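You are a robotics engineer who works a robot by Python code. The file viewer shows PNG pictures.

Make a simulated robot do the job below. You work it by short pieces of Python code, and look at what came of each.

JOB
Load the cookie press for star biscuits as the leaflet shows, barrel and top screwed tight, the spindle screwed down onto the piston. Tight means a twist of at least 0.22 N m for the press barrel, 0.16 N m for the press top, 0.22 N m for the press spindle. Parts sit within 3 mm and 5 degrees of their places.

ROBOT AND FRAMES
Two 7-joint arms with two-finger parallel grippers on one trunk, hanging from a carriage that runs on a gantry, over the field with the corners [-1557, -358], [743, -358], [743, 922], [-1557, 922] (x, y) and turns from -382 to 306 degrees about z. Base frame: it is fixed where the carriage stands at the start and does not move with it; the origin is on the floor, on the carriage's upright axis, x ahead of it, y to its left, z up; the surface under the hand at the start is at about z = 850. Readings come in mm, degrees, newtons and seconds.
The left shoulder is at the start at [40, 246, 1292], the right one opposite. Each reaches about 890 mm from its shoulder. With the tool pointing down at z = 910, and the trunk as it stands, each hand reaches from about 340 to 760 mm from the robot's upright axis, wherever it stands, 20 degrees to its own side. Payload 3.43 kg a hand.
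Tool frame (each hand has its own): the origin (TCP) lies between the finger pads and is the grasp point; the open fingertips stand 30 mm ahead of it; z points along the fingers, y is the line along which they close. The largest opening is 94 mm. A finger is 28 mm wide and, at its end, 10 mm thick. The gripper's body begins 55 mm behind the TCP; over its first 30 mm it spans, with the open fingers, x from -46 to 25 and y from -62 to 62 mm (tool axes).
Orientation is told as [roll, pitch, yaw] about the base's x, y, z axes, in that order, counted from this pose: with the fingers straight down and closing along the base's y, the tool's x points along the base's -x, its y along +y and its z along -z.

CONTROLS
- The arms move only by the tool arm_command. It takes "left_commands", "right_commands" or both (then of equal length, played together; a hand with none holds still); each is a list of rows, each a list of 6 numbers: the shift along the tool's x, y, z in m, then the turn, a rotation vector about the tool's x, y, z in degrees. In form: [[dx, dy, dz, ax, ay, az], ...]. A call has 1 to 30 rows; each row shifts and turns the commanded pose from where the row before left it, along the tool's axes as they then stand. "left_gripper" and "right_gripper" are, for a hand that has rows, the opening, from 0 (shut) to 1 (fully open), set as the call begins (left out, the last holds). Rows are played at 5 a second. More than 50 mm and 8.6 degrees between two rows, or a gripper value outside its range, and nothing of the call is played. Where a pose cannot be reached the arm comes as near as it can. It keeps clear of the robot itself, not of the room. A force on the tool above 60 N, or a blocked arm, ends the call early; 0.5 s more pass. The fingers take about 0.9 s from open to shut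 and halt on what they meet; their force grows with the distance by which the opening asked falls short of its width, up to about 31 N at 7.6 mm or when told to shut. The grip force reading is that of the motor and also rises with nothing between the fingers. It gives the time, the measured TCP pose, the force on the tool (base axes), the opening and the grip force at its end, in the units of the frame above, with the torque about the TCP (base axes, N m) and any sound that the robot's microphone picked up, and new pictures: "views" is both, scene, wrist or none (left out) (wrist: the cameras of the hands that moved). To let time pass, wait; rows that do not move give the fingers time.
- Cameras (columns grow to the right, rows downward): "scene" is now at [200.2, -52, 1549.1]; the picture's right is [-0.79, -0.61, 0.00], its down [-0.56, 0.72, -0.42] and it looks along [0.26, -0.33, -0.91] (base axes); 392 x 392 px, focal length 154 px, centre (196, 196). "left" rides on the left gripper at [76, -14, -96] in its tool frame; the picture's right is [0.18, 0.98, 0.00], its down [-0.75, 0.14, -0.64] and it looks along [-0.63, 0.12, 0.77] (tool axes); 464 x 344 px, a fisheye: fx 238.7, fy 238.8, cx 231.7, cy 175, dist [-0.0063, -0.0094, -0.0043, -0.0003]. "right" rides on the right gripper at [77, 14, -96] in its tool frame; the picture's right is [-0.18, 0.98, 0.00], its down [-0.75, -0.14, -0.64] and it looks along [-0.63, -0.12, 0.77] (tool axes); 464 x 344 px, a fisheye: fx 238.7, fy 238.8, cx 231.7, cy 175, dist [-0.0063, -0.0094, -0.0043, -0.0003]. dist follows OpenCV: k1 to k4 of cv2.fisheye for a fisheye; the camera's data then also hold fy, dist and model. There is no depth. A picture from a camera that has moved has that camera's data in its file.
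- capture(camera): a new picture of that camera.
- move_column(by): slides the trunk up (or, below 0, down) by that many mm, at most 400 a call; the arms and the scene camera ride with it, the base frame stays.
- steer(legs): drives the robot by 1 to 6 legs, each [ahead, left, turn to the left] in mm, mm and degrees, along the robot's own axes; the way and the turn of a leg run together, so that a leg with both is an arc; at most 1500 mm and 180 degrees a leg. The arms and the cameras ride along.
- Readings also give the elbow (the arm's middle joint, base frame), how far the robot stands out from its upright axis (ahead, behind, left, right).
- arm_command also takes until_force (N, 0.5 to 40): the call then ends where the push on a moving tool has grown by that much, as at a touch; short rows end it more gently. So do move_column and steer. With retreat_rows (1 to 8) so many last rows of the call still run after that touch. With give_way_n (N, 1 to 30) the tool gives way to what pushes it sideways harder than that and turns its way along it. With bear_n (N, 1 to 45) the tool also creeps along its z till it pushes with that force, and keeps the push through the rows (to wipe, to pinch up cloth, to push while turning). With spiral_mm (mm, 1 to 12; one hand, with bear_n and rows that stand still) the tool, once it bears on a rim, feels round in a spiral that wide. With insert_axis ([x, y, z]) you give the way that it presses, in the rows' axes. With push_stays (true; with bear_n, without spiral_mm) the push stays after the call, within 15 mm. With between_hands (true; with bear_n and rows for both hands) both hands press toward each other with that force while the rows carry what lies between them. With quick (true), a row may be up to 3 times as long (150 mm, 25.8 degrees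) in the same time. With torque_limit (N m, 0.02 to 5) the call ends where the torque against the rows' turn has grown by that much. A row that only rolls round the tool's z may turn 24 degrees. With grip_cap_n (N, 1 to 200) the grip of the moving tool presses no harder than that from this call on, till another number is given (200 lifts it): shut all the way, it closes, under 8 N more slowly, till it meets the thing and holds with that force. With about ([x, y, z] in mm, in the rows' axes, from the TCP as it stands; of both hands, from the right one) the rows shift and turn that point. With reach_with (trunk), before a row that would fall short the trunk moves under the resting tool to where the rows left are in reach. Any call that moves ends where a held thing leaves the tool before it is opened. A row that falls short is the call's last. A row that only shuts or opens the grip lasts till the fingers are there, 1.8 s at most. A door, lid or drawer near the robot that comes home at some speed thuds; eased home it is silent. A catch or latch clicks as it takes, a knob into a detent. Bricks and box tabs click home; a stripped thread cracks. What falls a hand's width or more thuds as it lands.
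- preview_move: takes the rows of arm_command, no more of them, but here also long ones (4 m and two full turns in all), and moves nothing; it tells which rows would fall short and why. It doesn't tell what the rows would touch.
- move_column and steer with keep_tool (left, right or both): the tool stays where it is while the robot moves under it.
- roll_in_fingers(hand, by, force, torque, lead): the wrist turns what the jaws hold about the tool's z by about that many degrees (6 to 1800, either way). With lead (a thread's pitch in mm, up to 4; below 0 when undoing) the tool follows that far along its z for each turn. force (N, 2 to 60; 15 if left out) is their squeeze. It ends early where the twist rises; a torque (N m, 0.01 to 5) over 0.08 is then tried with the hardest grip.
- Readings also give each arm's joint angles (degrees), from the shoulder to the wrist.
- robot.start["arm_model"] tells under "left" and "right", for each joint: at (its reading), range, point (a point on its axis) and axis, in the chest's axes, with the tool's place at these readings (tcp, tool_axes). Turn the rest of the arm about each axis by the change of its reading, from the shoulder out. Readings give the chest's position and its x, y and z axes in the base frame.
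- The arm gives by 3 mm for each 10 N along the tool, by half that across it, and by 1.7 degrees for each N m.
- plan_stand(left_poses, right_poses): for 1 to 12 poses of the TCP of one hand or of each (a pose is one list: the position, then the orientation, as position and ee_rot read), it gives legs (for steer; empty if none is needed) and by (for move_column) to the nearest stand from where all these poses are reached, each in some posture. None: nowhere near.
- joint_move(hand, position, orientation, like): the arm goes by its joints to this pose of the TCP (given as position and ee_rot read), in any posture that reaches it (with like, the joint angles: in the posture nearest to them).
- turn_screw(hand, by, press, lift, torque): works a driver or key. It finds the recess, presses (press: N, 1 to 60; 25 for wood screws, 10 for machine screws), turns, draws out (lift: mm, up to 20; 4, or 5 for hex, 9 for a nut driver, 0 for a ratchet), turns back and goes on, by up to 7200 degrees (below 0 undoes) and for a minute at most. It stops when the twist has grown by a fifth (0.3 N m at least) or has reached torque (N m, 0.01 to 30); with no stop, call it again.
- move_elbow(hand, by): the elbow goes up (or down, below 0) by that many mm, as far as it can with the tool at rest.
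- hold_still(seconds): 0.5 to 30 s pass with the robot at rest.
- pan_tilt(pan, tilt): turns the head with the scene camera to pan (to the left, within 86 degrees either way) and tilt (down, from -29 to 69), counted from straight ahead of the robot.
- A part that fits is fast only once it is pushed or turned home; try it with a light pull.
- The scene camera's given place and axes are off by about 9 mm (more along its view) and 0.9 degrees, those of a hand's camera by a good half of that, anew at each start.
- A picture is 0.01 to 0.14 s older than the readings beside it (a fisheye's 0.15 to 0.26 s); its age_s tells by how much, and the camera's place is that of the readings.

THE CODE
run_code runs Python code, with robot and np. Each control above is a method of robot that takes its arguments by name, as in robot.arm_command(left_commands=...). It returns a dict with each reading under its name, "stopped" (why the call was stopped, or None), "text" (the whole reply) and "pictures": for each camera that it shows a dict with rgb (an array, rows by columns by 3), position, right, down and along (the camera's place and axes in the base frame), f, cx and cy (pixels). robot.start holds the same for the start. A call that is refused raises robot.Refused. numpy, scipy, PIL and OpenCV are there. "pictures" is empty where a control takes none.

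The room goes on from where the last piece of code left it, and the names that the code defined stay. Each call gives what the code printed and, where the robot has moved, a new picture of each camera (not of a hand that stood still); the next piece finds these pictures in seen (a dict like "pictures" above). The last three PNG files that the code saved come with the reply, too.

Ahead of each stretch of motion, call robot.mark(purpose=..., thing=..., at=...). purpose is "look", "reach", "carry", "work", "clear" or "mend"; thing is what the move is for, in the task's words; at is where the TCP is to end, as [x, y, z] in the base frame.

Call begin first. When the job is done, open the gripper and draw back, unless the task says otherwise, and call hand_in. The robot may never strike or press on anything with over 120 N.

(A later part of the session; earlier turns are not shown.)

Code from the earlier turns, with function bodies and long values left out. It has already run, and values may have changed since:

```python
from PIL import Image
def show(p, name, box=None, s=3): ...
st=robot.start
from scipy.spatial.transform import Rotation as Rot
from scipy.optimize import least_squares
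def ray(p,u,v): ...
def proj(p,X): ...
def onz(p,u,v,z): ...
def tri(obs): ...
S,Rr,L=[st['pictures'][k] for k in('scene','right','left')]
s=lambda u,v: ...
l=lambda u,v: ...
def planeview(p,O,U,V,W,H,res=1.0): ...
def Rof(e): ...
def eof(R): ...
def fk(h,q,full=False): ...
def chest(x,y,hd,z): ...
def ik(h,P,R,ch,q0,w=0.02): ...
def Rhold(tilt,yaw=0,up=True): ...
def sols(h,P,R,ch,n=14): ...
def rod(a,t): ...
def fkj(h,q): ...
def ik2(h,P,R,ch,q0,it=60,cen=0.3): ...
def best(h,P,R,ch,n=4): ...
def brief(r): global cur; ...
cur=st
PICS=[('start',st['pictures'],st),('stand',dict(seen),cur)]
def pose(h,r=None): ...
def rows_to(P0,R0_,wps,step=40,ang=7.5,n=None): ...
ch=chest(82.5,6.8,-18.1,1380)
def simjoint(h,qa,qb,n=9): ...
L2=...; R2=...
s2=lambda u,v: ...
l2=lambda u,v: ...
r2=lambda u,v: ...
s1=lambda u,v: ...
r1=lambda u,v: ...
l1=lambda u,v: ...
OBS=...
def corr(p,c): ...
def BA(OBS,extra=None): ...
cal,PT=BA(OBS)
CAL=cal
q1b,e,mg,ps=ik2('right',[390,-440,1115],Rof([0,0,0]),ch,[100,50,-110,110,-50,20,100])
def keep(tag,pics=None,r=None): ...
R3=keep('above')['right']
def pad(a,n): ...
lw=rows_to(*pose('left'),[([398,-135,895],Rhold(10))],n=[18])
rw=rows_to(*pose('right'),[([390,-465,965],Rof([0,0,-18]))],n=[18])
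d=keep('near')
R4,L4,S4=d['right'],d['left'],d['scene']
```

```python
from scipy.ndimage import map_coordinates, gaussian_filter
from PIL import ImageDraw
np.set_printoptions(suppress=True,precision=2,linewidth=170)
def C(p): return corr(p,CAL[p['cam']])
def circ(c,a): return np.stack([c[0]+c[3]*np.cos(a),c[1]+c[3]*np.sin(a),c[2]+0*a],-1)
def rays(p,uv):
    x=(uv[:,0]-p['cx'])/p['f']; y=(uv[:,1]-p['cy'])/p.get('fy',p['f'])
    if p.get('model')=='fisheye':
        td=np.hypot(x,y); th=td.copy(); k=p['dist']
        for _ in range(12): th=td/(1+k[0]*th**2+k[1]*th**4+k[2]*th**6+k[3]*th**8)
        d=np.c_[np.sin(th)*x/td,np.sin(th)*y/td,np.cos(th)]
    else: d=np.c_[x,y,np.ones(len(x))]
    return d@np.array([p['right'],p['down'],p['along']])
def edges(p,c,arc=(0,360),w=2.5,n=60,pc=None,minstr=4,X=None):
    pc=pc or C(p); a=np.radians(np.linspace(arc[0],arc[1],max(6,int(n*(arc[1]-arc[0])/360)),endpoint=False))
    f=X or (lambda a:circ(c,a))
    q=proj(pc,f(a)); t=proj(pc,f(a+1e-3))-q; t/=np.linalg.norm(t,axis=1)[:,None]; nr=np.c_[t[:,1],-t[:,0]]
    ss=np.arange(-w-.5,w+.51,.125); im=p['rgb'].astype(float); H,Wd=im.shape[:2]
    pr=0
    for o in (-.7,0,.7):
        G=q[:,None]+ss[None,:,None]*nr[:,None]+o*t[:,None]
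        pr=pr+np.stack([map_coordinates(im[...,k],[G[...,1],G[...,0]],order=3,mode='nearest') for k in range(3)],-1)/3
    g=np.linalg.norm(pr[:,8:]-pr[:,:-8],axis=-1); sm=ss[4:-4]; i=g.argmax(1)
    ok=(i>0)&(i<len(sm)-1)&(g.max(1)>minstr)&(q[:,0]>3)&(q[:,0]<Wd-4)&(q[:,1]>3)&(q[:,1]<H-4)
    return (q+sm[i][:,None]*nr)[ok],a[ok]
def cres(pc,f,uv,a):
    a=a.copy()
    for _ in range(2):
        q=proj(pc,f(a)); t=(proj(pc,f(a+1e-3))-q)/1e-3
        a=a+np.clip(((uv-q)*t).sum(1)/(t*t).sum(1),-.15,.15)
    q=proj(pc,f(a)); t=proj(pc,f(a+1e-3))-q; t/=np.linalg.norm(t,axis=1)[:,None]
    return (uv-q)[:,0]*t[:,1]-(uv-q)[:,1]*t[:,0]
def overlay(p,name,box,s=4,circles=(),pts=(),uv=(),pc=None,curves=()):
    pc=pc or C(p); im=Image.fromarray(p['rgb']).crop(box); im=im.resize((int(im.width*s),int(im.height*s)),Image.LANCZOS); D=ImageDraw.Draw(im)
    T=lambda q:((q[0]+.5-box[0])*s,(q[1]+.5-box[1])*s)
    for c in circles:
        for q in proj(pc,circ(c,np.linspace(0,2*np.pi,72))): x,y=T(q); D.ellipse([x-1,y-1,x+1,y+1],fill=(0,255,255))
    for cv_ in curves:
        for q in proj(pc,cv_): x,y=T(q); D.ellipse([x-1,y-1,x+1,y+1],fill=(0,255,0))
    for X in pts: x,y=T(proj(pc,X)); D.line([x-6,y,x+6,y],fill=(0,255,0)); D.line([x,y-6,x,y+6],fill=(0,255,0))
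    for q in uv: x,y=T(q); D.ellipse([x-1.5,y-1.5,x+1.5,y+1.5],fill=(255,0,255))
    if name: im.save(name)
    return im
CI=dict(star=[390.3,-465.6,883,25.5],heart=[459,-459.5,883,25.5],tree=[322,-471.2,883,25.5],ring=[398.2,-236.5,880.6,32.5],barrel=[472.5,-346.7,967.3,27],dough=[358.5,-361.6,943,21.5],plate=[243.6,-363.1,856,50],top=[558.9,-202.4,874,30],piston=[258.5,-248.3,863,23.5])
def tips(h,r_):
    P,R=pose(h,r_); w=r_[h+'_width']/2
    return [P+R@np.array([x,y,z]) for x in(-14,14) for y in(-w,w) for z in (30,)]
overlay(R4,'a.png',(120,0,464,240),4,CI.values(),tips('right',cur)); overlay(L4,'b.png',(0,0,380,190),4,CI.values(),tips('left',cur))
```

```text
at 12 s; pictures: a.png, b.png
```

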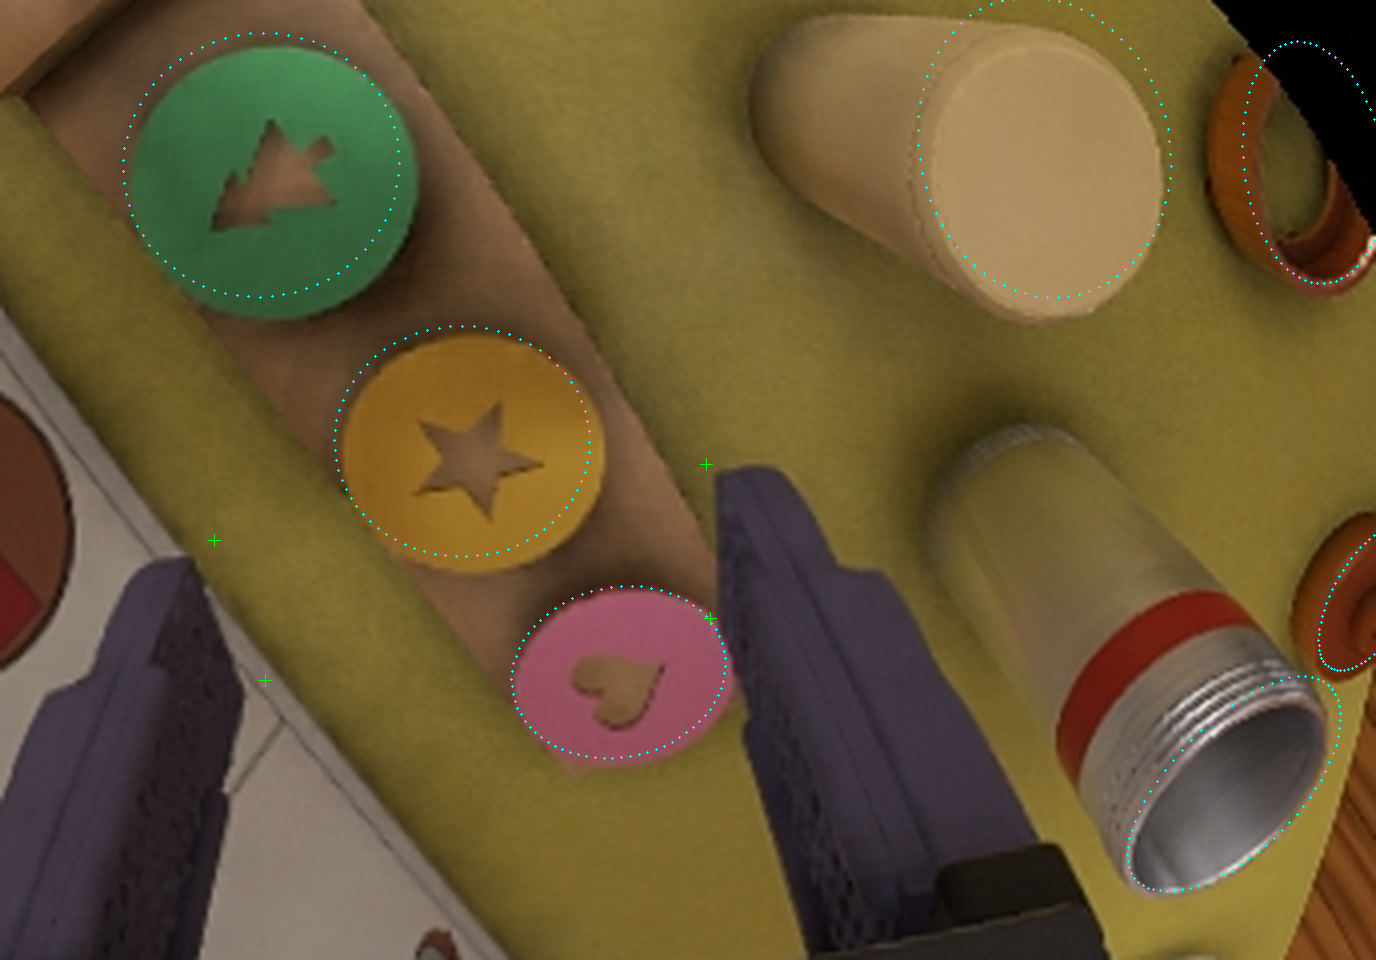

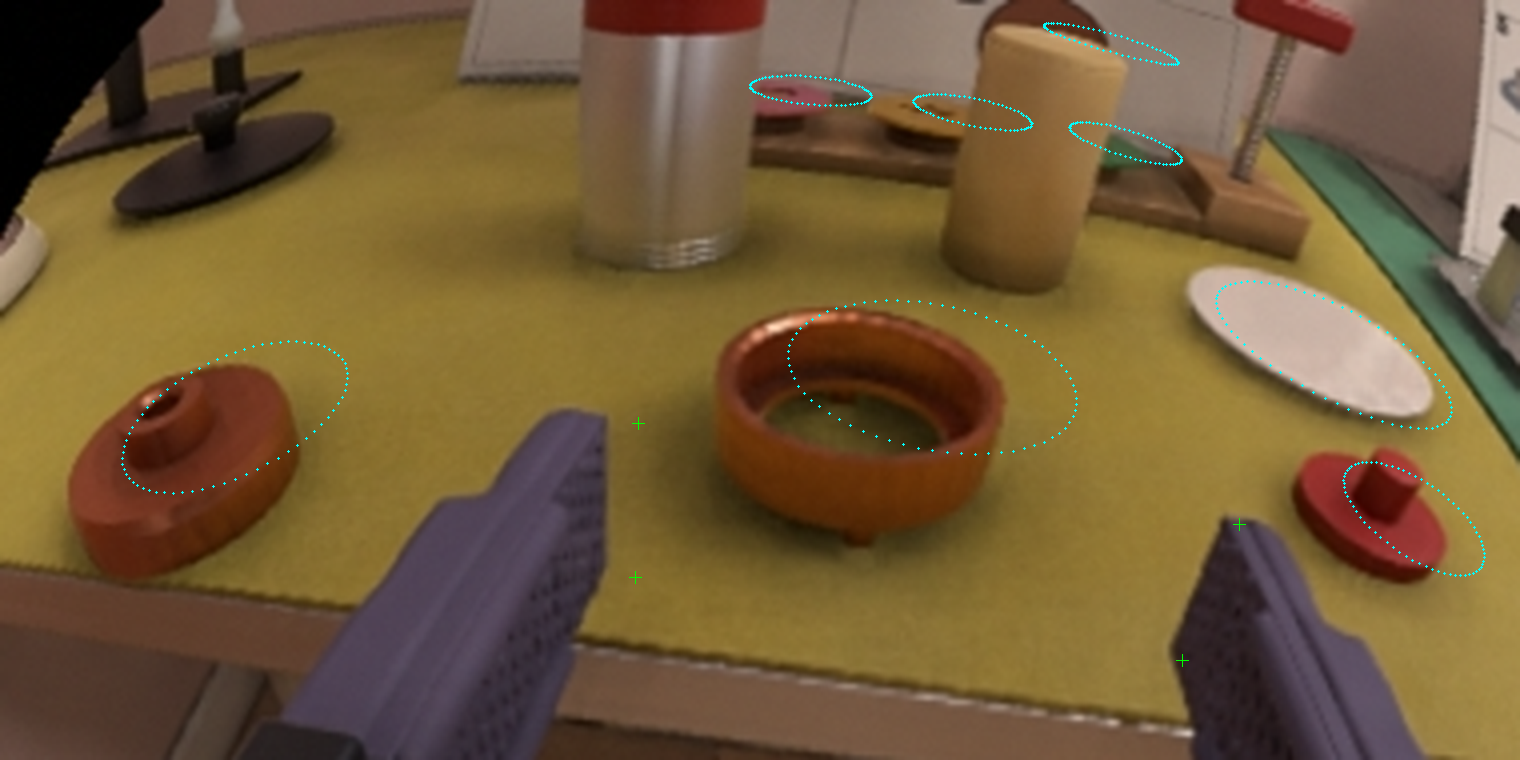

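```python
def cap(c):
    r_=robot.capture(camera=c); p=r_['pictures'][c]; p['cam']=c; return p
r_=robot.capture(camera='left'); print(r_['text'],r_.keys())
L5=r_['pictures']['left']; L5['cam']='left'; R5=cap('right')
for p in (L4,L5,R4,R5): print({a:b for a,b in p.items() if a in('position','right','down','along','age_s')})
overlay(R5,'a.png',(120,0,464,240),4,CI.values(),tips('right',cur)); overlay(L5,'b.png',(0,0,380,190),4,CI.values(),tips('left',cur))
```

```text
taken dict_keys(['stopped', 'text', 'taken', 'pictures'])
{'position': array([410.9, -53.6, 987.1]), 'right': array([-0.98, -0.03,  0.18]), 'down': array([-0.14,  0.76, -0.63]), 'along': array([-0.12, -0.64, -0.76]), 'age_s': 0.193}
{'position': array([410.9, -53.6, 987.1]), 'right': array([-0.98, -0.03,  0.18]), 'down': array([-0.14,  0.76, -0.63]), 'along': array([-0.12, -0.64, -0.76]), 'age_s': 0.193}
{'position': array([ 323.4, -427.6, 1060. ]), 'right': array([ 0.47,  0.88, -0.01]), 'down': array([ 0.68, -0.36,  0.64]), 'along': array([ 0.56, -0.31, -0.77]), 'age_s': 0.246}
{'position': array([ 323.4, -427.6, 1060. ]), 'right': array([ 0.47,  0.88, -0.01]), 'down': array([ 0.68, -0.36,  0.64]), 'along': array([ 0.56, -0.31, -0.77]), 'age_s': 0.246}
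at 12 s; pictures: a.png, b.png
```

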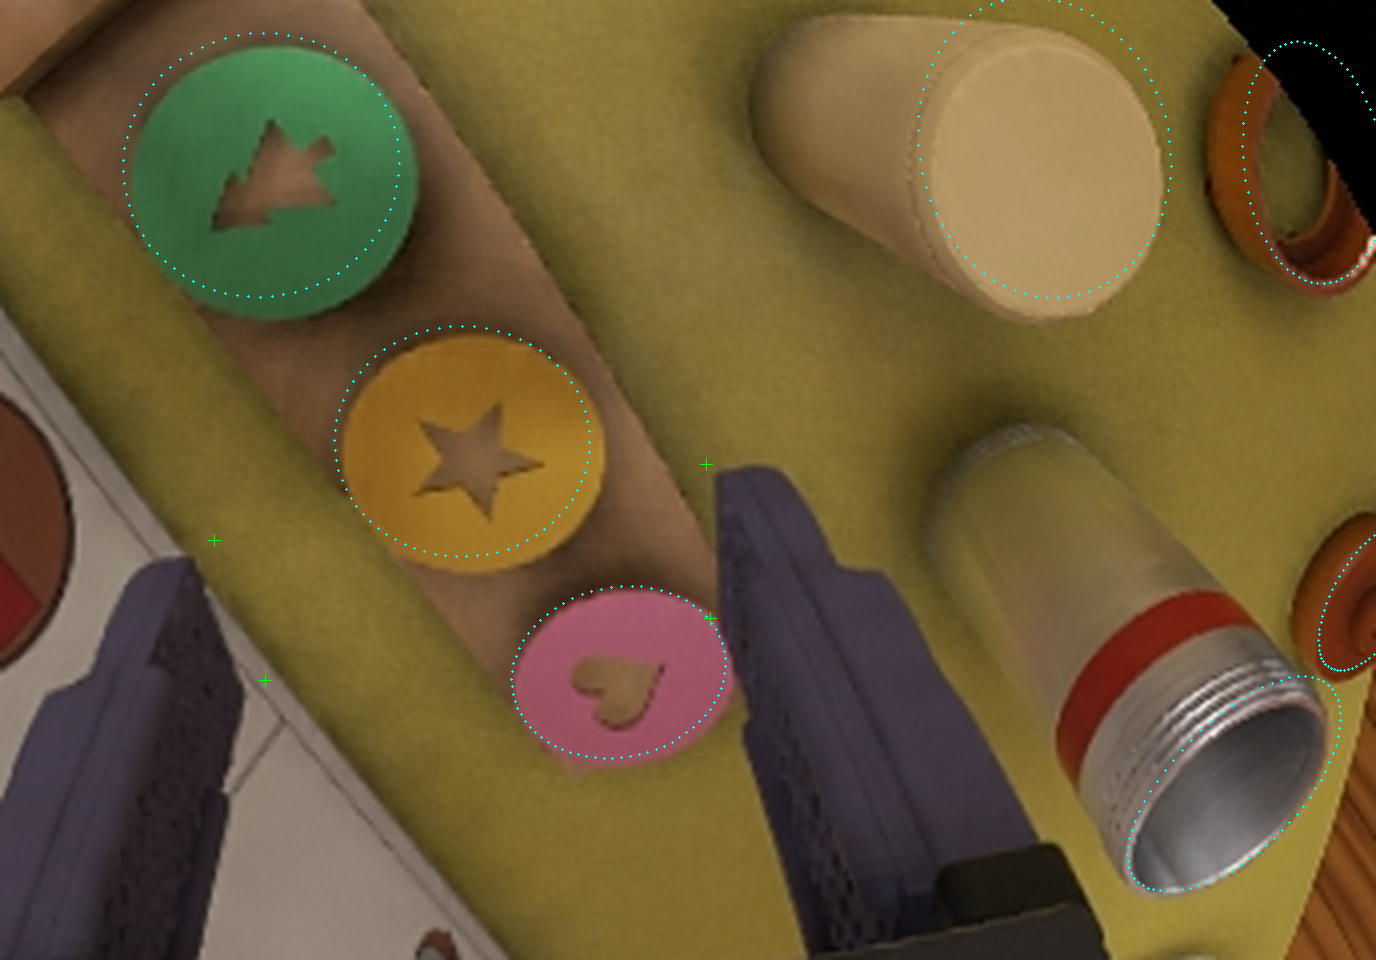

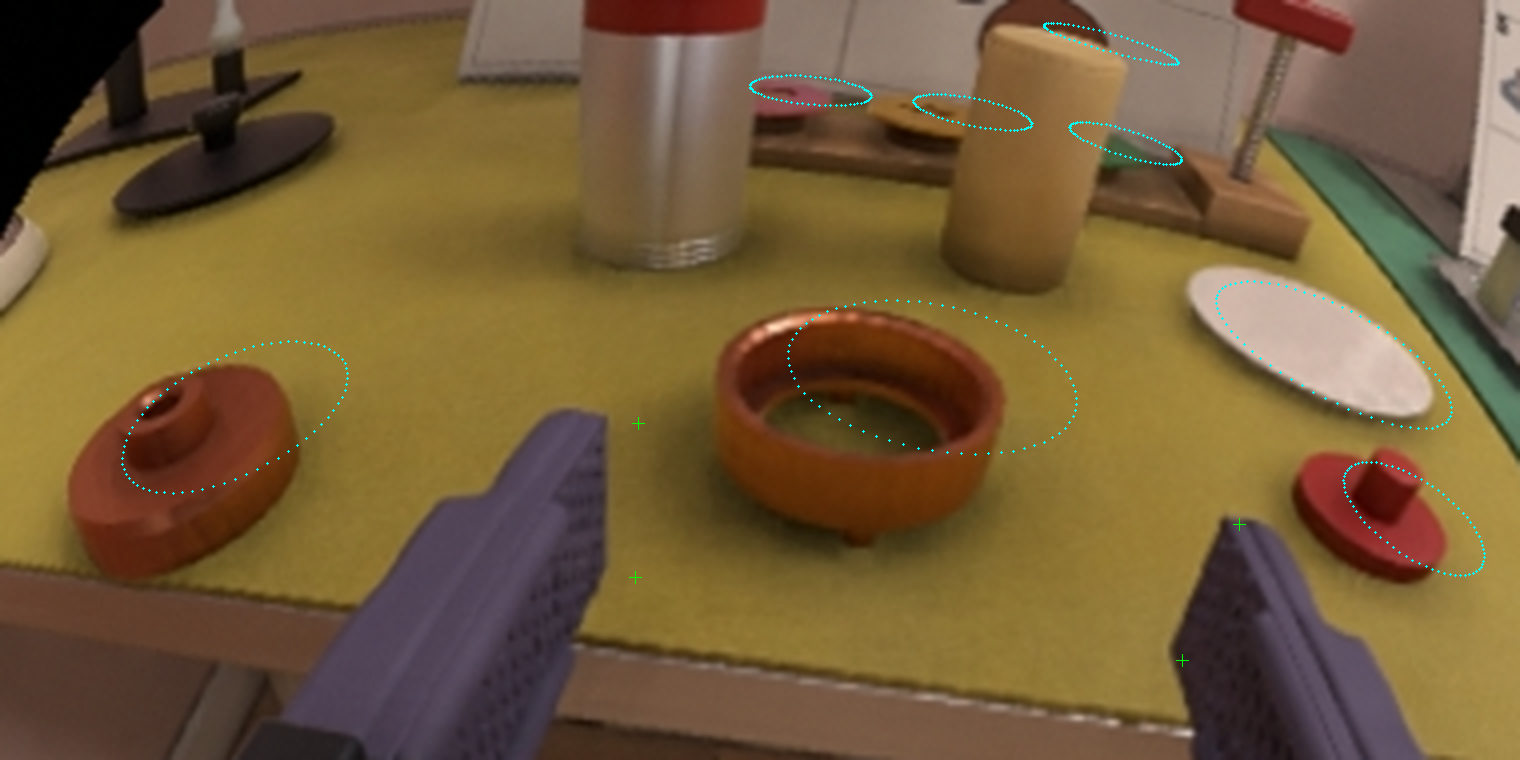

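```python
r3=lambda u,v:(R3,150+u/5-.5,v/5-.5)
r4=lambda u,v:(R4,120+u/4-.5,v/4-.5)
l4=lambda u,v:(L4,u/4-.5,v/4-.5)
OBS['ring']+=[r3(1083,320),l4(860,381)]
OBS['barreltop']+=[r4(1226,799)]
OBS['dough']+=[r3(735,241),r4(1045,183),l4(1057,48)]
OBS['star']+=[r3(321,375),r4(476,459),l4(927,110)]
OBS['heart']+=[r3(389,587),r4(625,682)]
OBS['tree']+=[r3(243,145),r4(276,187)]
OBS['piston']+=[l4(1395,467)]
OBS['top']+=[r3(1127,749),l4(160,403)]
OBS['plate']+=[l4(1314,341)]
OBS['handle']+=[l4(1297,18)]
OBS['leafBL']+=[l4(458,78)]
OBS['blockc']+=[l4(1299,257)]
cal,PT=BA(OBS); print(cal)
for n in PT: print(n,PT[n],np.array([np.abs(proj(corr(p,cal[p['cam']]),PT[n])-[u,v]).max() for p,u,v in OBS[n]]))
CAL=cal
for k,n in dict(star='star',heart='heart',tree='tree',ring='ring',barrel='barreltop',dough='dough',plate='plate').items(): CI[k][:3]=PT[n]
CI['top'][:3]=PT['top']-[0,0,14]; CI['piston'][:3]=PT['piston']-[0,0,20]
overlay(R4,'a.png',(120,0,464,240),4,CI.values(),tips('right',cur)); overlay(L4,'b.png',(0,0,380,190),4,CI.values(),tips('left',cur))
```

```text
cost 59.86919918198987 200
{'scene': array([-2.27,  4.69,  9.1 , -0.9 , -0.42,  0.59]), 'left': array([ 2.35,  6.64,  1.46, -0.31, -0.09,  0.11]), 'right': array([-2.84, -3.3 ,  6.73, -0.06, -0.23, -0.15])}
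ring [ 409.17 -236.25  867.96] [0.29 1.08 0.42 0.2  0.47 0.77 0.69 0.1 ]
barreltop [ 484.01 -349.18  956.67] [0.09 2.12 0.44 0.35 0.61 0.18]
dough [ 368.28 -363.88  930.88] [0.12 2.12 0.33 0.02 0.51 0.16 0.28 0.4  0.42]
star [ 400.18 -468.55  871.4 ] [0.44 1.31 0.14 0.15 0.27 0.45 1.33 0.47 1.48]
heart [ 470.4  -463.45  870.32] [0.21 1.29 0.08 0.1  0.34 0.19 1.66 0.16]
tree [ 330.75 -474.42  869.5 ] [0.22 1.6  0.1  0.09 0.14 0.33 1.83 0.19]
piston [ 266.   -249.39  869.09] [0.72 0.1  0.73 0.41 0.33]
top [ 575.87 -200.62  871.58] [0.35 1.11 0.41 0.37 0.59 0.18]
plate [ 249.81 -359.49  851.12] [0.15 0.07 0.98 0.29]
handle [ 257.24 -480.72  957.83] [0.13 0.2  0.31 0.11 0.39]
leafTR [ 238.45 -698.1  1109.72] [0.27 0.07 0.11]
leafTL [ 656.87 -698.79 1113.32] [0.56 0.55 0.69]
leafBR [ 239.98 -545.64  854.69] [2.23 0.4  0.18]
leafBL [ 659.77 -548.65  853.1 ] [0.42 0.3  0.62 0.3  0.21]
above [ 347.35 -569.01  891.97] [0.23 1.   0.32 0.45 0.43]
blockc [ 228.11 -450.    852.24] [1.05 0.48 0.26 0.19]
at 12 s; pictures: a.png, b.png
```

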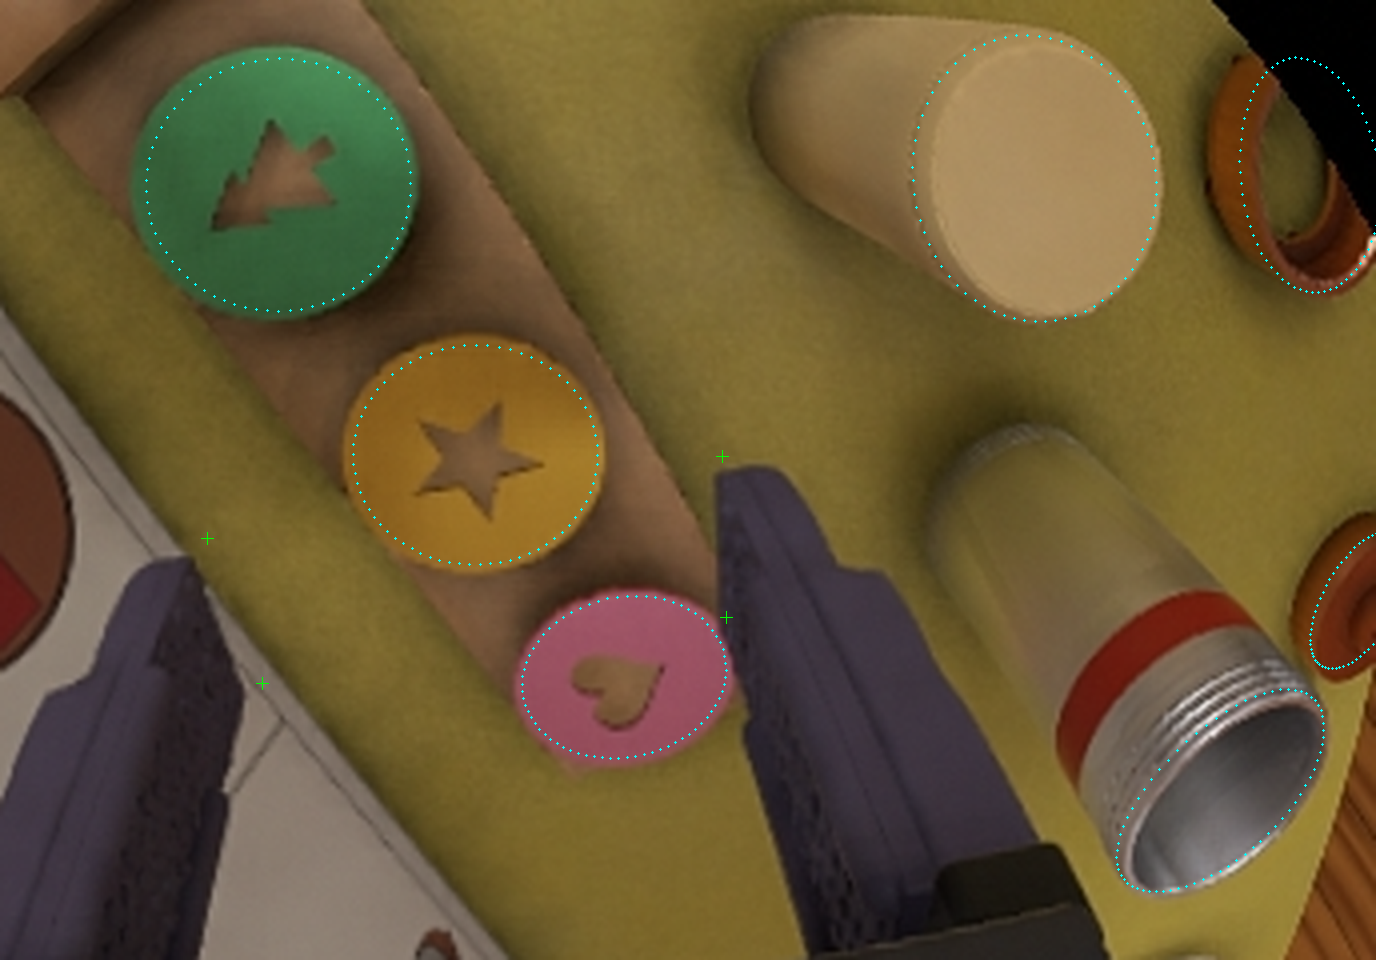

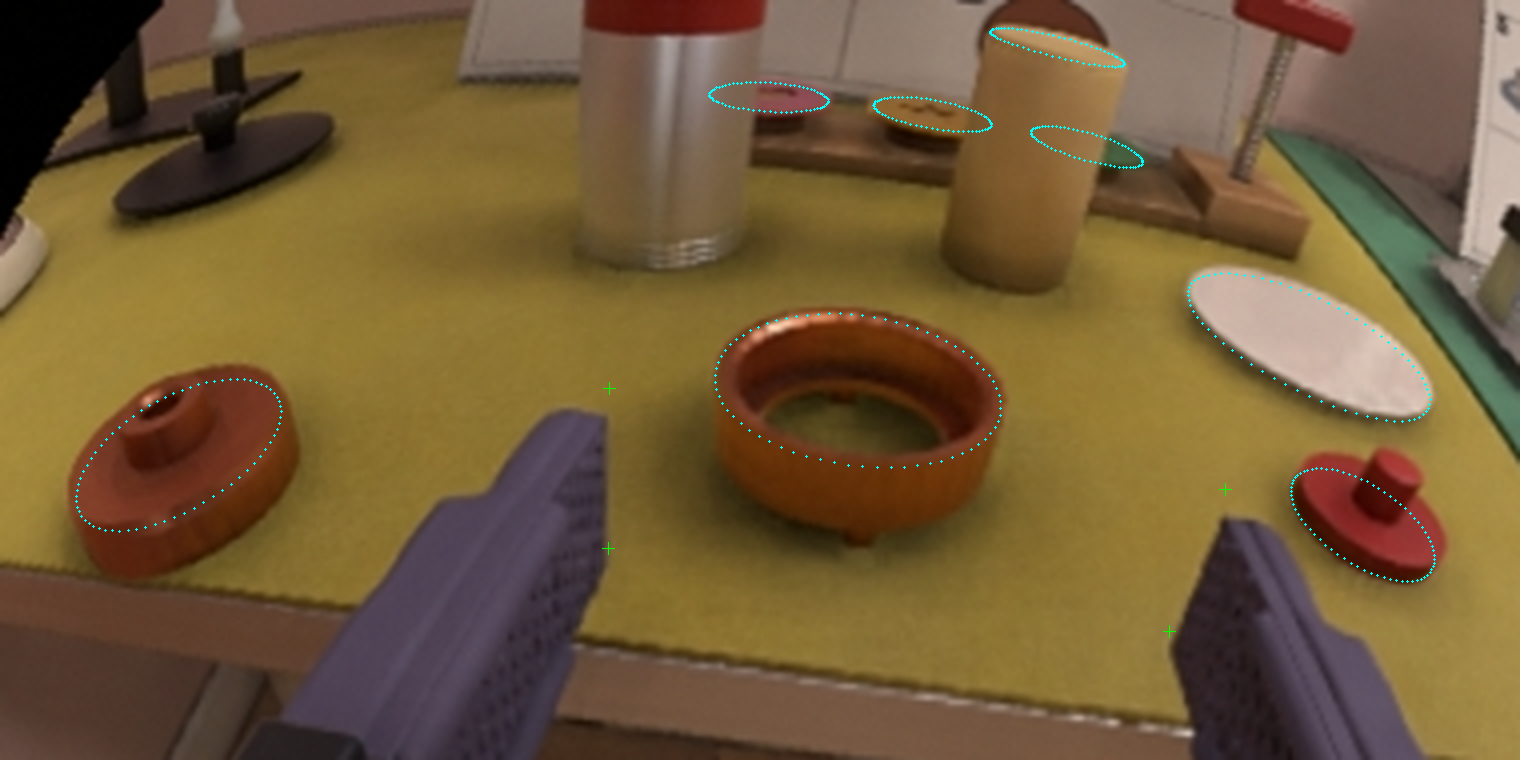

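```python
def grid(p,name,box,s=8,step=10,gain=1.0):
    a=np.clip((p['rgb']/255.)**0.75*255*gain,0,255).astype(np.uint8)
    im=Image.fromarray(a).crop(box); im=im.resize((int(im.width*s),int(im.height*s)),Image.BICUBIC); D=ImageDraw.Draw(im)
    for x in range((box[0]//step+1)*step,box[2],step):
        X=(x+.5-box[0])*s; D.line([X,0,X,8],fill='white'); D.text((X+2,8),str(x),fill='white')
    for y in range((box[1]//step+1)*step,box[3],step):
        Y=(y+.5-box[1])*s; D.line([0,Y,8,Y],fill='white'); D.text((10,Y-5),str(y),fill='white')
    if name: im.save(name)
    return im
grid(R3,'a.png',(70,100,420,300),4); grid(L2,'b.png',(50,90,400,270),4); grid(R4,'c.png',(70,100,420,300),4)
```

```text
at 12 s; pictures: a.png, b.png, c.png
```

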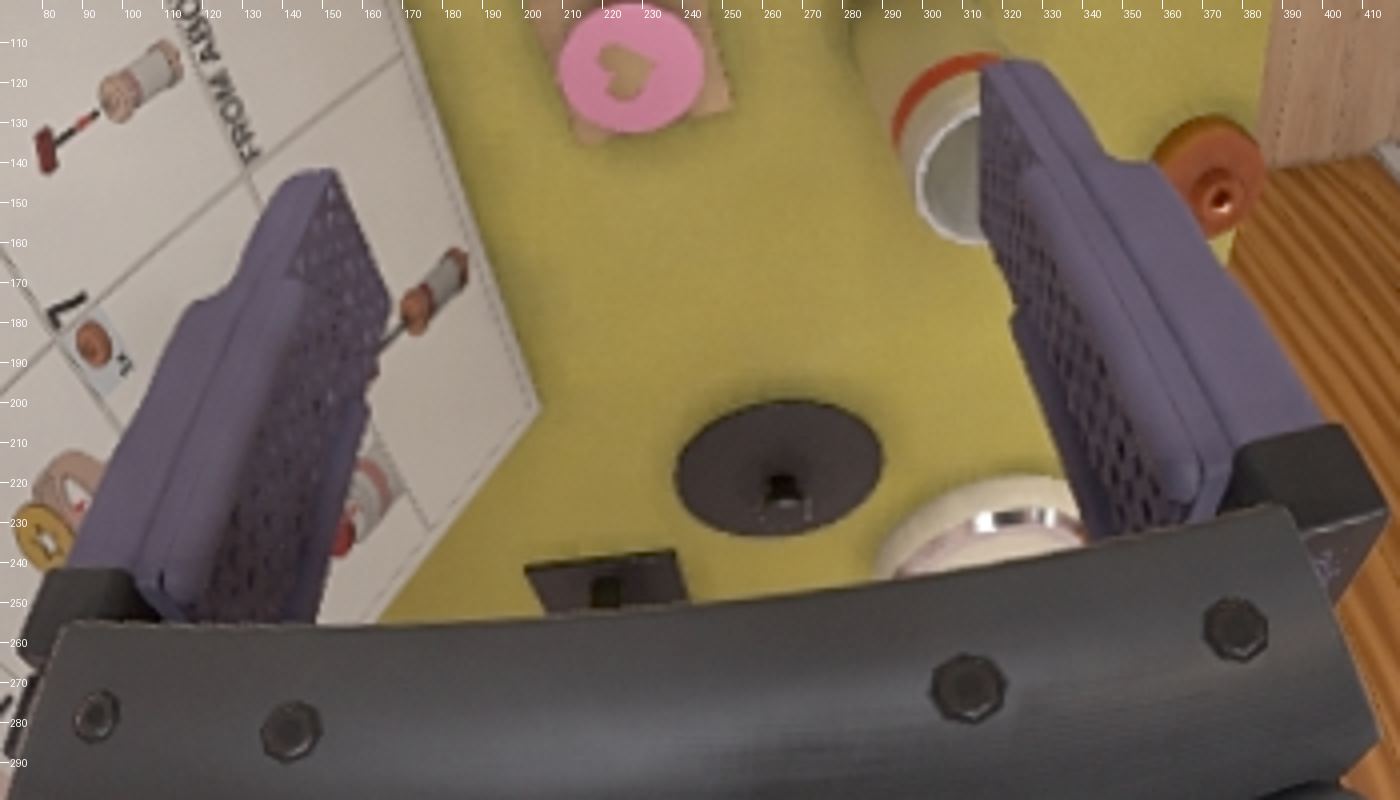

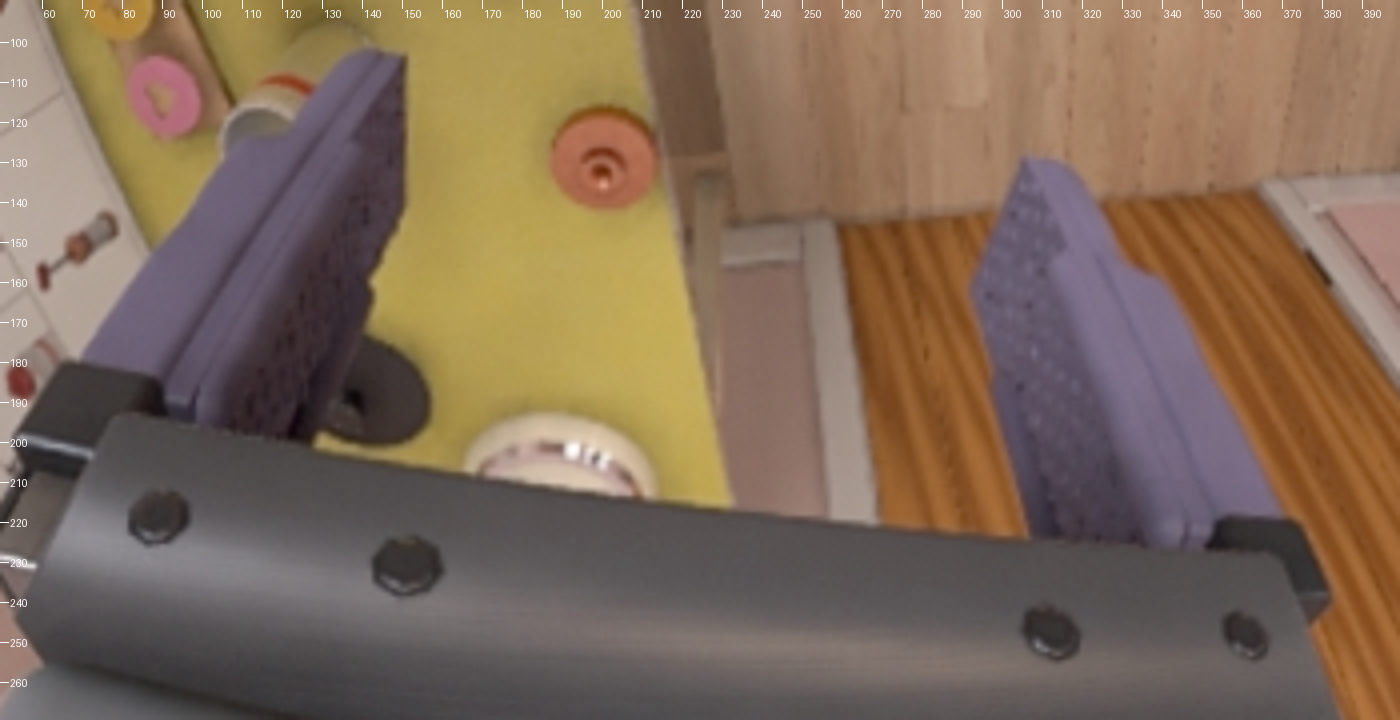

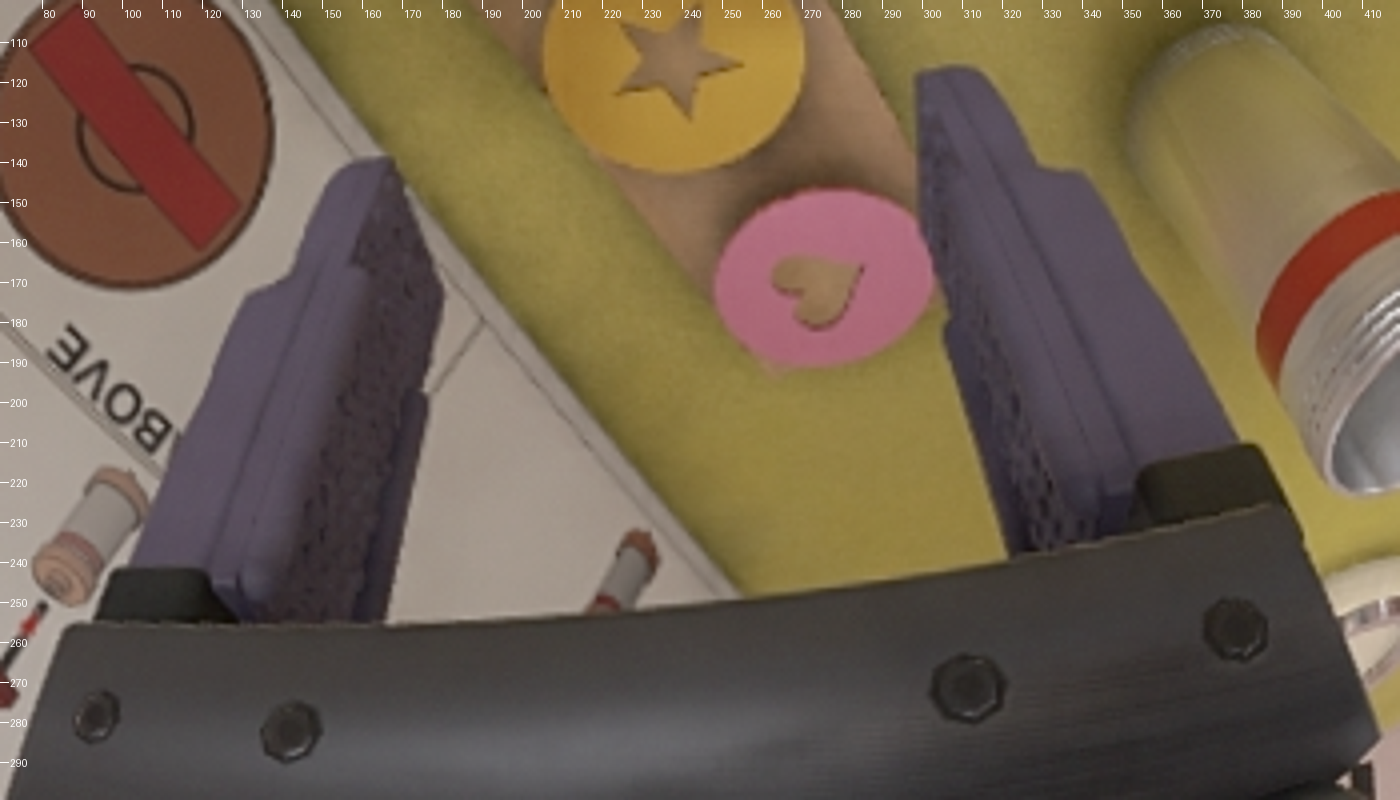

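```python
def toolcam(h,r_,p):
    P,R=pose(h,r_); q=dict(p); q['position']=R.T@(p['position']-P)
    for k in('right','down','along'): q[k]=R.T@p[k]
    return q
TC={'right':toolcam('right',st,Rr),'left':toolcam('left',st,L)}
print(TC['right']['position'],toolcam('right',cur,R4)['position'],TC['left']['position'],toolcam('left',cur,L4)['position'])
print(TC['right']['along'],toolcam('right',cur,R4)['along'])
gr=lambda X,Y:(70+X/4-.5,100+Y/4-.5); gl=lambda X,Y:(50+X/4-.5,90+Y/4-.5)
TOBS=[('right','B1',-1,0,gr(96,716)),('right','B2',-1,0,gr(291,731)),('right','B2',1,0,gr(968,688)),('right','B1',1,0,gr(1235,629)),('right','BC',-1,0,gr(67,622)),('right','BC',1,0,gr(1284,505)),
('right','TN',-1,94.2,gr(331,169)),('right','TN',1,94.2,gr(980,69)),('right','TF',-1,94.2,gr(392,305)),('right','TF',1,94.2,gr(981,228)),
('right','TN',-1,75,gr(391,157)),('right','TN',1,75,gr(917,72)),('right','TF',-1,75,gr(445,292)),('right','TF',1,75,gr(921,222)),
('left','B1',-1,0,gl(158,516)),('left','B2',-1,0,gl(407,565)),('left','B2',1,0,gl(1051,632)),('left','B1',1,0,gl(1245,635)),('left','BC',-1,0,gl(117,412)),('left','BC',1,0,gl(1277,555)),
('left','TN',-1,94.3,gl(406,55)),('left','TN',1,94.3,gl(1024,157)),('left','TF',-1,94.3,gl(406,207)),('left','TF',1,94.3,gl(970,290))]
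G0=np.array([25,45,-62, 25,25,-65, 25,50,-55, 14,30,0.])
GS=np.array([10,20,20, 10,20,20, 3,20,3, 1,1,1.5])
def gpt(g,n,sg,w):
    if n in('B1','B2','BC'): i=3*('B1','B2','BC').index(n); return g[i:i+3]*[1,sg,1]
    return np.array([g[9]*(1 if n=='TN' else -1),sg*(w/2+g[11]),g[10]])
EDG=[]   # (picture, circle name, uv, a)
PN={}
def pkey(p): return (p['cam'],)+tuple(np.round(p['position'],1))+tuple(np.round(p['along'],3))
def C(p): return corr(p,CAL[p['cam']]+PN.get(pkey(p),0))
def BA2(verbose=True,sp=0.5,sa=0.15):
    global CAL,PN,GG,PT
    names=list(OBS); cams=['scene','left','right']; cn=sorted({e[1] for e in EDG})
    pics={}
    for n in names:
        for o in OBS[n]: pics[pkey(o[0])]=o[0]
    for e in EDG: pics[pkey(e[0])]=e[0]
    keys=list(pics); ki={k:i for i,k in enumerate(keys)}
    i1=18; i2=i1+12; i3=i2+6*len(keys); i4=i3+3*len(names)
    x0=np.r_[np.concatenate([CAL[c] for c in cams]),GG,np.concatenate([PN.get(k,np.zeros(6)) for k in keys]),np.concatenate([PT[n] if n in PT else tri(OBS[n])[0] for n in names]),np.concatenate([CI[n] for n in cn]) if cn else []]
    grp=[[ (j,u,v) for j,n in enumerate(names) for p,u,v in OBS[n] if pkey(p)==k] for k in keys]
    grp=[np.array(g) for g in grp]; ek=[ki[pkey(e[0])] for e in EDG]
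    def f(x):
        cal={c:x[6*i:6*i+6] for i,c in enumerate(cams)}; g=x[i1:i2]; pn=x[i2:i3].reshape(-1,6); X=x[i3:i4].reshape(-1,3); cc=x[i4:].reshape(-1,4)
        pcs=[corr(pics[k],cal[k[0]]+pn[i]) for i,k in enumerate(keys)]; res=[]
        for pc,gp in zip(pcs,grp):
            if len(gp): res.append(((proj(pc,X[gp[:,0].astype(int)])-gp[:,1:])/0.5).ravel())
        for e,i in zip(EDG,ek):
            c=cc[cn.index(e[1])]; res.append(cres(pcs[i],lambda a:circ(c,a),e[2],e[3])/0.6)
        for h in('left','right'):
            tc=corr(TC[h],cal[h]); ob=[o for o in TOBS if o[0]==h]
            res.append(((proj(tc,np.array([gpt(g,*o[1:4]) for o in ob]))-np.array([o[4] for o in ob]))/0.7).ravel())
        for c in cams:
            k=1 if c=='scene' else 0.6
            res+=[cal[c][:3]/(7*k),cal[c][3:]/(0.7*k)]
        res+=[(g-G0)/GS,(pn/[sp,sp,sp,sa,sa,sa]).ravel()]
        return np.concatenate(res)
    o=least_squares(f,x0,loss='soft_l1',f_scale=1.5,max_nfev=25); x=o.x
    CAL={c:x[6*i:6*i+6] for i,c in enumerate(cams)}; GG=x[i1:i2]; PN={k:x[i2+6*i:i2+6*i+6] for i,k in enumerate(keys)}
    PT={n:x[i3+3*i:i3+3*i+3] for i,n in enumerate(names)}
    for i,n in enumerate(cn): CI[n]=x[i4+4*i:i4+4*i+4]
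    sd=np.sqrt(np.diag(np.linalg.pinv(o.jac.T@o.jac)))
    if verbose:
        print('cost',o.cost,len(o.fun)); print(CAL,'\n',sd[6:18],'\n',GG)
        for k in keys: print(k[:4],PN[k]) if verbose>1 else None
        for i,n in enumerate(names): print(n,PT[n],sd[i3+3*i:i3+3*i+3],np.array([np.abs(proj(C(p),PT[n])-[u,v]).max() for p,u,v in OBS[n]]).max().round(1))
        for i,n in enumerate(cn): print('circle',n,CI[n],sd[i4+4*i:i4+4*i+4])
GG=G0.copy(); BA2(2)
for h,n,sg,w,uv in TOBS: print(h,n,sg,w,proj(corr(TC[h],CAL[h]),gpt(GG,n,sg,w))-uv)
```

```text
[ 76.47  14.67 -95.83] [ 76.29  13.87 -96.54] [ 76.37 -15.63 -96.9 ] [ 75.68 -13.48 -95.1 ]
[-0.63 -0.12  0.77] [-0.63 -0.12  0.77]
cost 63.96053366743077 314
{'scene': array([-1.49,  8.23,  6.59, -0.65, -0.43,  0.56]), 'left': array([ 4.84,  4.26, -1.24, -0.52, -0.18, -0.01]), 'right': array([-2.36, -3.37,  3.52, -0.22, -0.17, -0.41])} 
 [0.33 0.79 1.32 0.16 0.12 0.09 0.37 0.81 1.25 0.18 0.14 0.1 ] 
 [ 24.39  39.7  -66.53  24.35  21.78 -66.51  23.56  47.69 -57.59  13.58  27.92   1.19]
('scene', np.float64(200.2), np.float64(-52.0), np.float64(1549.1)) [-0.01  0.04 -0.01 -0.02 -0.05  0.04]
('right', np.float64(291.1), np.float64(-531.3), np.float64(1256.4)) [-0.23  0.34  0.53 -0.2  -0.18 -0.04]
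('left', np.float64(244.1), np.float64(-26.3), np.float64(1256.4)) [-0.11  0.08  0.09 -0.07  0.03 -0.1 ]
('scene', np.float64(255.7), np.float64(-105.1), np.float64(1636.7)) [ 0.01 -0.01  0.04 -0.01  0.03 -0.01]
('left', np.float64(305.1), np.float64(-92.4), np.float64(1346.0)) [-0.09  0.09  0.   -0.02 -0.1  -0.03]
('right', np.float64(193.7), np.float64(-589.3), np.float64(1344.6)) [-0.04  0.05 -0.2   0.02  0.04  0.08]
('right', np.float64(312.3), np.float64(-425.3), np.float64(1210.7)) [ 0.37 -0.32  0.12  0.2   0.15  0.24]
('left', np.float64(410.9), np.float64(-53.6), np.float64(987.1)) [ 0.2   0.3   0.03 -0.04  0.    0.09]
('right', np.float64(323.4), np.float64(-427.6), np.float64(1060.0)) [-0.19  0.12 -0.48 -0.07 -0.01 -0.06]
ring [ 407.31 -235.24  870.93] [0.73 0.89 1.11] 0.8
barreltop [ 482.24 -347.36  959.35] [1.14 0.83 1.32] 0.6
dough [ 366.52 -362.46  933.17] [0.76 0.7  1.17] 0.5
star [ 399.34 -467.94  873.24] [0.94 0.76 1.49] 1.0
heart [ 469.49 -462.29  873.06] [1.18 0.8  1.6 ] 0.7
tree [ 329.47 -473.92  871.7 ] [0.85 0.76 1.61] 0.7
piston [ 264.72 -247.89  872.3 ] [1.   1.12 1.43] 0.7
top [ 573.38 -199.51  875.07] [1.25 0.99 1.33] 0.7
plate [ 248.47 -358.4   853.66] [1.27 1.61 1.75] 1.0
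handle [ 255.78 -479.63  959.82] [0.96 0.98 1.54] 0.3
leafTR [ 237.48 -696.94 1112.46] [1.27 2.07 3.87] 0.2
leafTL [ 653.1  -694.26 1119.17] [5.87 9.03 5.17] 0.6
leafBR [ 238.77 -544.92  857.7 ] [1.31 1.25 2.85] 2.1
leafBL [ 660.03 -549.4   855.42] [1.96 1.72 2.04] 0.8
above [ 346.78 -569.36  894.33] [1.1  0.98 2.21] 0.3
blockc [ 226.54 -449.46  854.12] [1.37 2.23 2.06] 1.1
right B1 -1 0 [0.13 0.21]
right B2 -1 0 [0.01 0.2 ]
right B2 1 0 [-0.02 -0.1 ]
right B1 1 0 [-0.01 -0.08]
right BC -1 0 [-0.25  0.43]
right BC 1 0 [-0.16 -0.5 ]
right TN -1 94.2 [ 0.65 -0.11]
right TN 1 94.2 [ 0.25 -0.78]
right TF -1 94.2 [ 0.05 -0.44]
right TF 1 94.2 [-0.57 -2.18]
right TN -1 75 [-0.07 -0.  ]
right TN 1 75 [-0.08  0.33]
right TF -1 75 [0.07 0.81]
right TF 1 75 [-0.08  1.29]
left B1 -1 0 [-0.02 -0.02]
left B2 -1 0 [-0.04  0.02]
left B2 1 0 [-0.02 -0.12]
left B1 1 0 [ 0.1 -0.1]
left BC -1 0 [-0.02 -0.  ]
left BC 1 0 [-0.2   0.13]
left TN -1 94.3 [-0.06  0.05]
left TN 1 94.3 [ 0.33 -0.06]
left TF -1 94.3 [-0.14 -0.44]
left TF 1 94.3 [0.27 0.1 ]
at 12 s; pictures: none, as the robot has not moved
```

```python
def updTC():
    for h in('left','right'):
        qs=[]; seenk=set()
        for tag,d,r_ in PICS:
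            if h in d:
                d[h]['cam']=h
                if pkey(d[h]) not in seenk and h+'_position' in r_:
                    seenk.add(pkey(d[h])); q=toolcam(h,r_,d[h])
                    if np.linalg.norm(q['position']-TC[h]['position'])<5: qs.append(q)
        ps=np.array([q['position'] for q in qs]); Bs=Rot.from_matrix([np.c_[q['right'],q['down'],q['along']] for q in qs]); Bm=Bs.mean()
        print(h,len(qs),ps.mean(0),ps.std(0),np.degrees((Bm.inv()*Bs).as_rotvec()).std(0))
        TC[h]=dict(TC[h]); TC[h]['position']=ps.mean(0); TC[h]['right'],TC[h]['down'],TC[h]['along']=Bm.as_matrix().T
updTC()
TOBS=[o for o in TOBS if not(o[0]=='right' and o[1]=='TF' and o[2]==1)]
BA2(0)
for k,n in dict(star='star',heart='heart',tree='tree',ring='ring',barrel='barreltop',dough='dough',plate='plate').items(): CI[k]=np.r_[PT[n],CI[k][3]]
for k in('star','heart','tree'): CI[k][3]=27
for it in range(2):
    EDG=[]
    for n in('star','heart','tree'):
        for p in (Rr,R2,R3,R4,L2): EDG.append((p,n,*edges(p,CI[n],n=24,w=2)))
    for p in (L2,L4): EDG.append((p,'plate',*edges(p,CI['plate'],arc=(-80,90) if p is L2 else (180,360),n=24,w=2)))
    EDG=[e for e in EDG if len(e[3])>2]
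    BA2(it)
CI['top']=np.r_[PT['top']-[0,0,12],30]; CI['piston']=np.r_[PT['piston']-[0,0,16],23.5]
overlay(R4,'a.png',(120,0,464,240),4,CI.values(),tips('right',cur),np.concatenate([e[2] for e in EDG if e[0] is R4])); overlay(L4,'b.png',(0,0,380,190),4,CI.values(),tips('left',cur))
```

```text
left 4 [ 76.8  -13.86 -95.9 ] [0.82 1.03 0.64] [0.03 0.02 0.08]
right 4 [ 76.46  14.37 -95.33] [0.54 0.67 0.91] [0.08 0.09 0.12]
cost 76.7533199010652 693
{'scene': array([-1.9 ,  7.16,  9.26, -0.73, -0.45,  0.6 ]), 'left': array([ 2.82,  4.34,  0.4 , -0.48, -0.1 ,  0.05]), 'right': array([-1.85, -3.74,  5.46, -0.15, -0.08, -0.26])} 
 [0.31 0.71 1.3  0.15 0.12 0.09 0.35 0.72 1.23 0.16 0.14 0.1 ] 
 [ 23.62  39.49 -64.47  23.53  21.69 -64.42  22.95  47.31 -55.69  13.39  28.48   0.55]
ring [ 408.23 -235.29  870.49] [0.74 0.83 1.09] 0.7
barreltop [ 482.71 -347.38  958.65] [1.14 0.8  1.28] 0.7
dough [ 367.41 -362.25  932.48] [0.78 0.69 1.16] 0.7
star [ 399.82 -467.08  872.91] [0.94 0.74 1.48] 1.0
heart [ 469.68 -461.55  872.64] [1.14 0.78 1.56] 0.4
tree [ 330.37 -473.04  871.13] [0.85 0.73 1.58] 0.6
piston [ 265.86 -248.51  871.32] [1.01 1.1  1.43] 0.8
top [ 573.49 -199.95  874.58] [1.23 0.95 1.31] 0.8
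plate [ 249.6  -358.42  853.09] [1.26 1.56 1.74] 0.9
handle [ 256.69 -479.14  959.15] [0.96 0.94 1.51] 0.3
leafTR [ 238.27 -696.56 1110.4 ] [1.26 2.04 3.87] 0.2
leafTL [ 653.63 -694.75 1116.63] [5.82 9.   5.14] 0.6
leafBR [ 239.58 -544.06  857.18] [1.25 1.19 2.82] 2.1
leafBL [ 659.28 -548.62  854.98] [1.93 1.65 1.95] 0.7
above [ 347.27 -568.43  893.51] [1.09 0.93 2.13] 0.3
blockc [ 227.7  -448.91  853.81] [1.36 2.18 2.04] 1.0
circle heart [ 469.31 -461.38  874.22   27.31] [0.94 0.69 1.3  0.13]
circle plate [ 249.73 -359.43  855.65   49.96] [1.44 1.27 1.59 0.93]
circle star [ 399.73 -467.28  873.6    27.35] [0.84 0.65 1.25 0.12]
circle tree [ 329.78 -473.17  874.06   27.22] [0.8  0.64 1.23 0.12]
at 12 s; pictures: a.png, b.png
```

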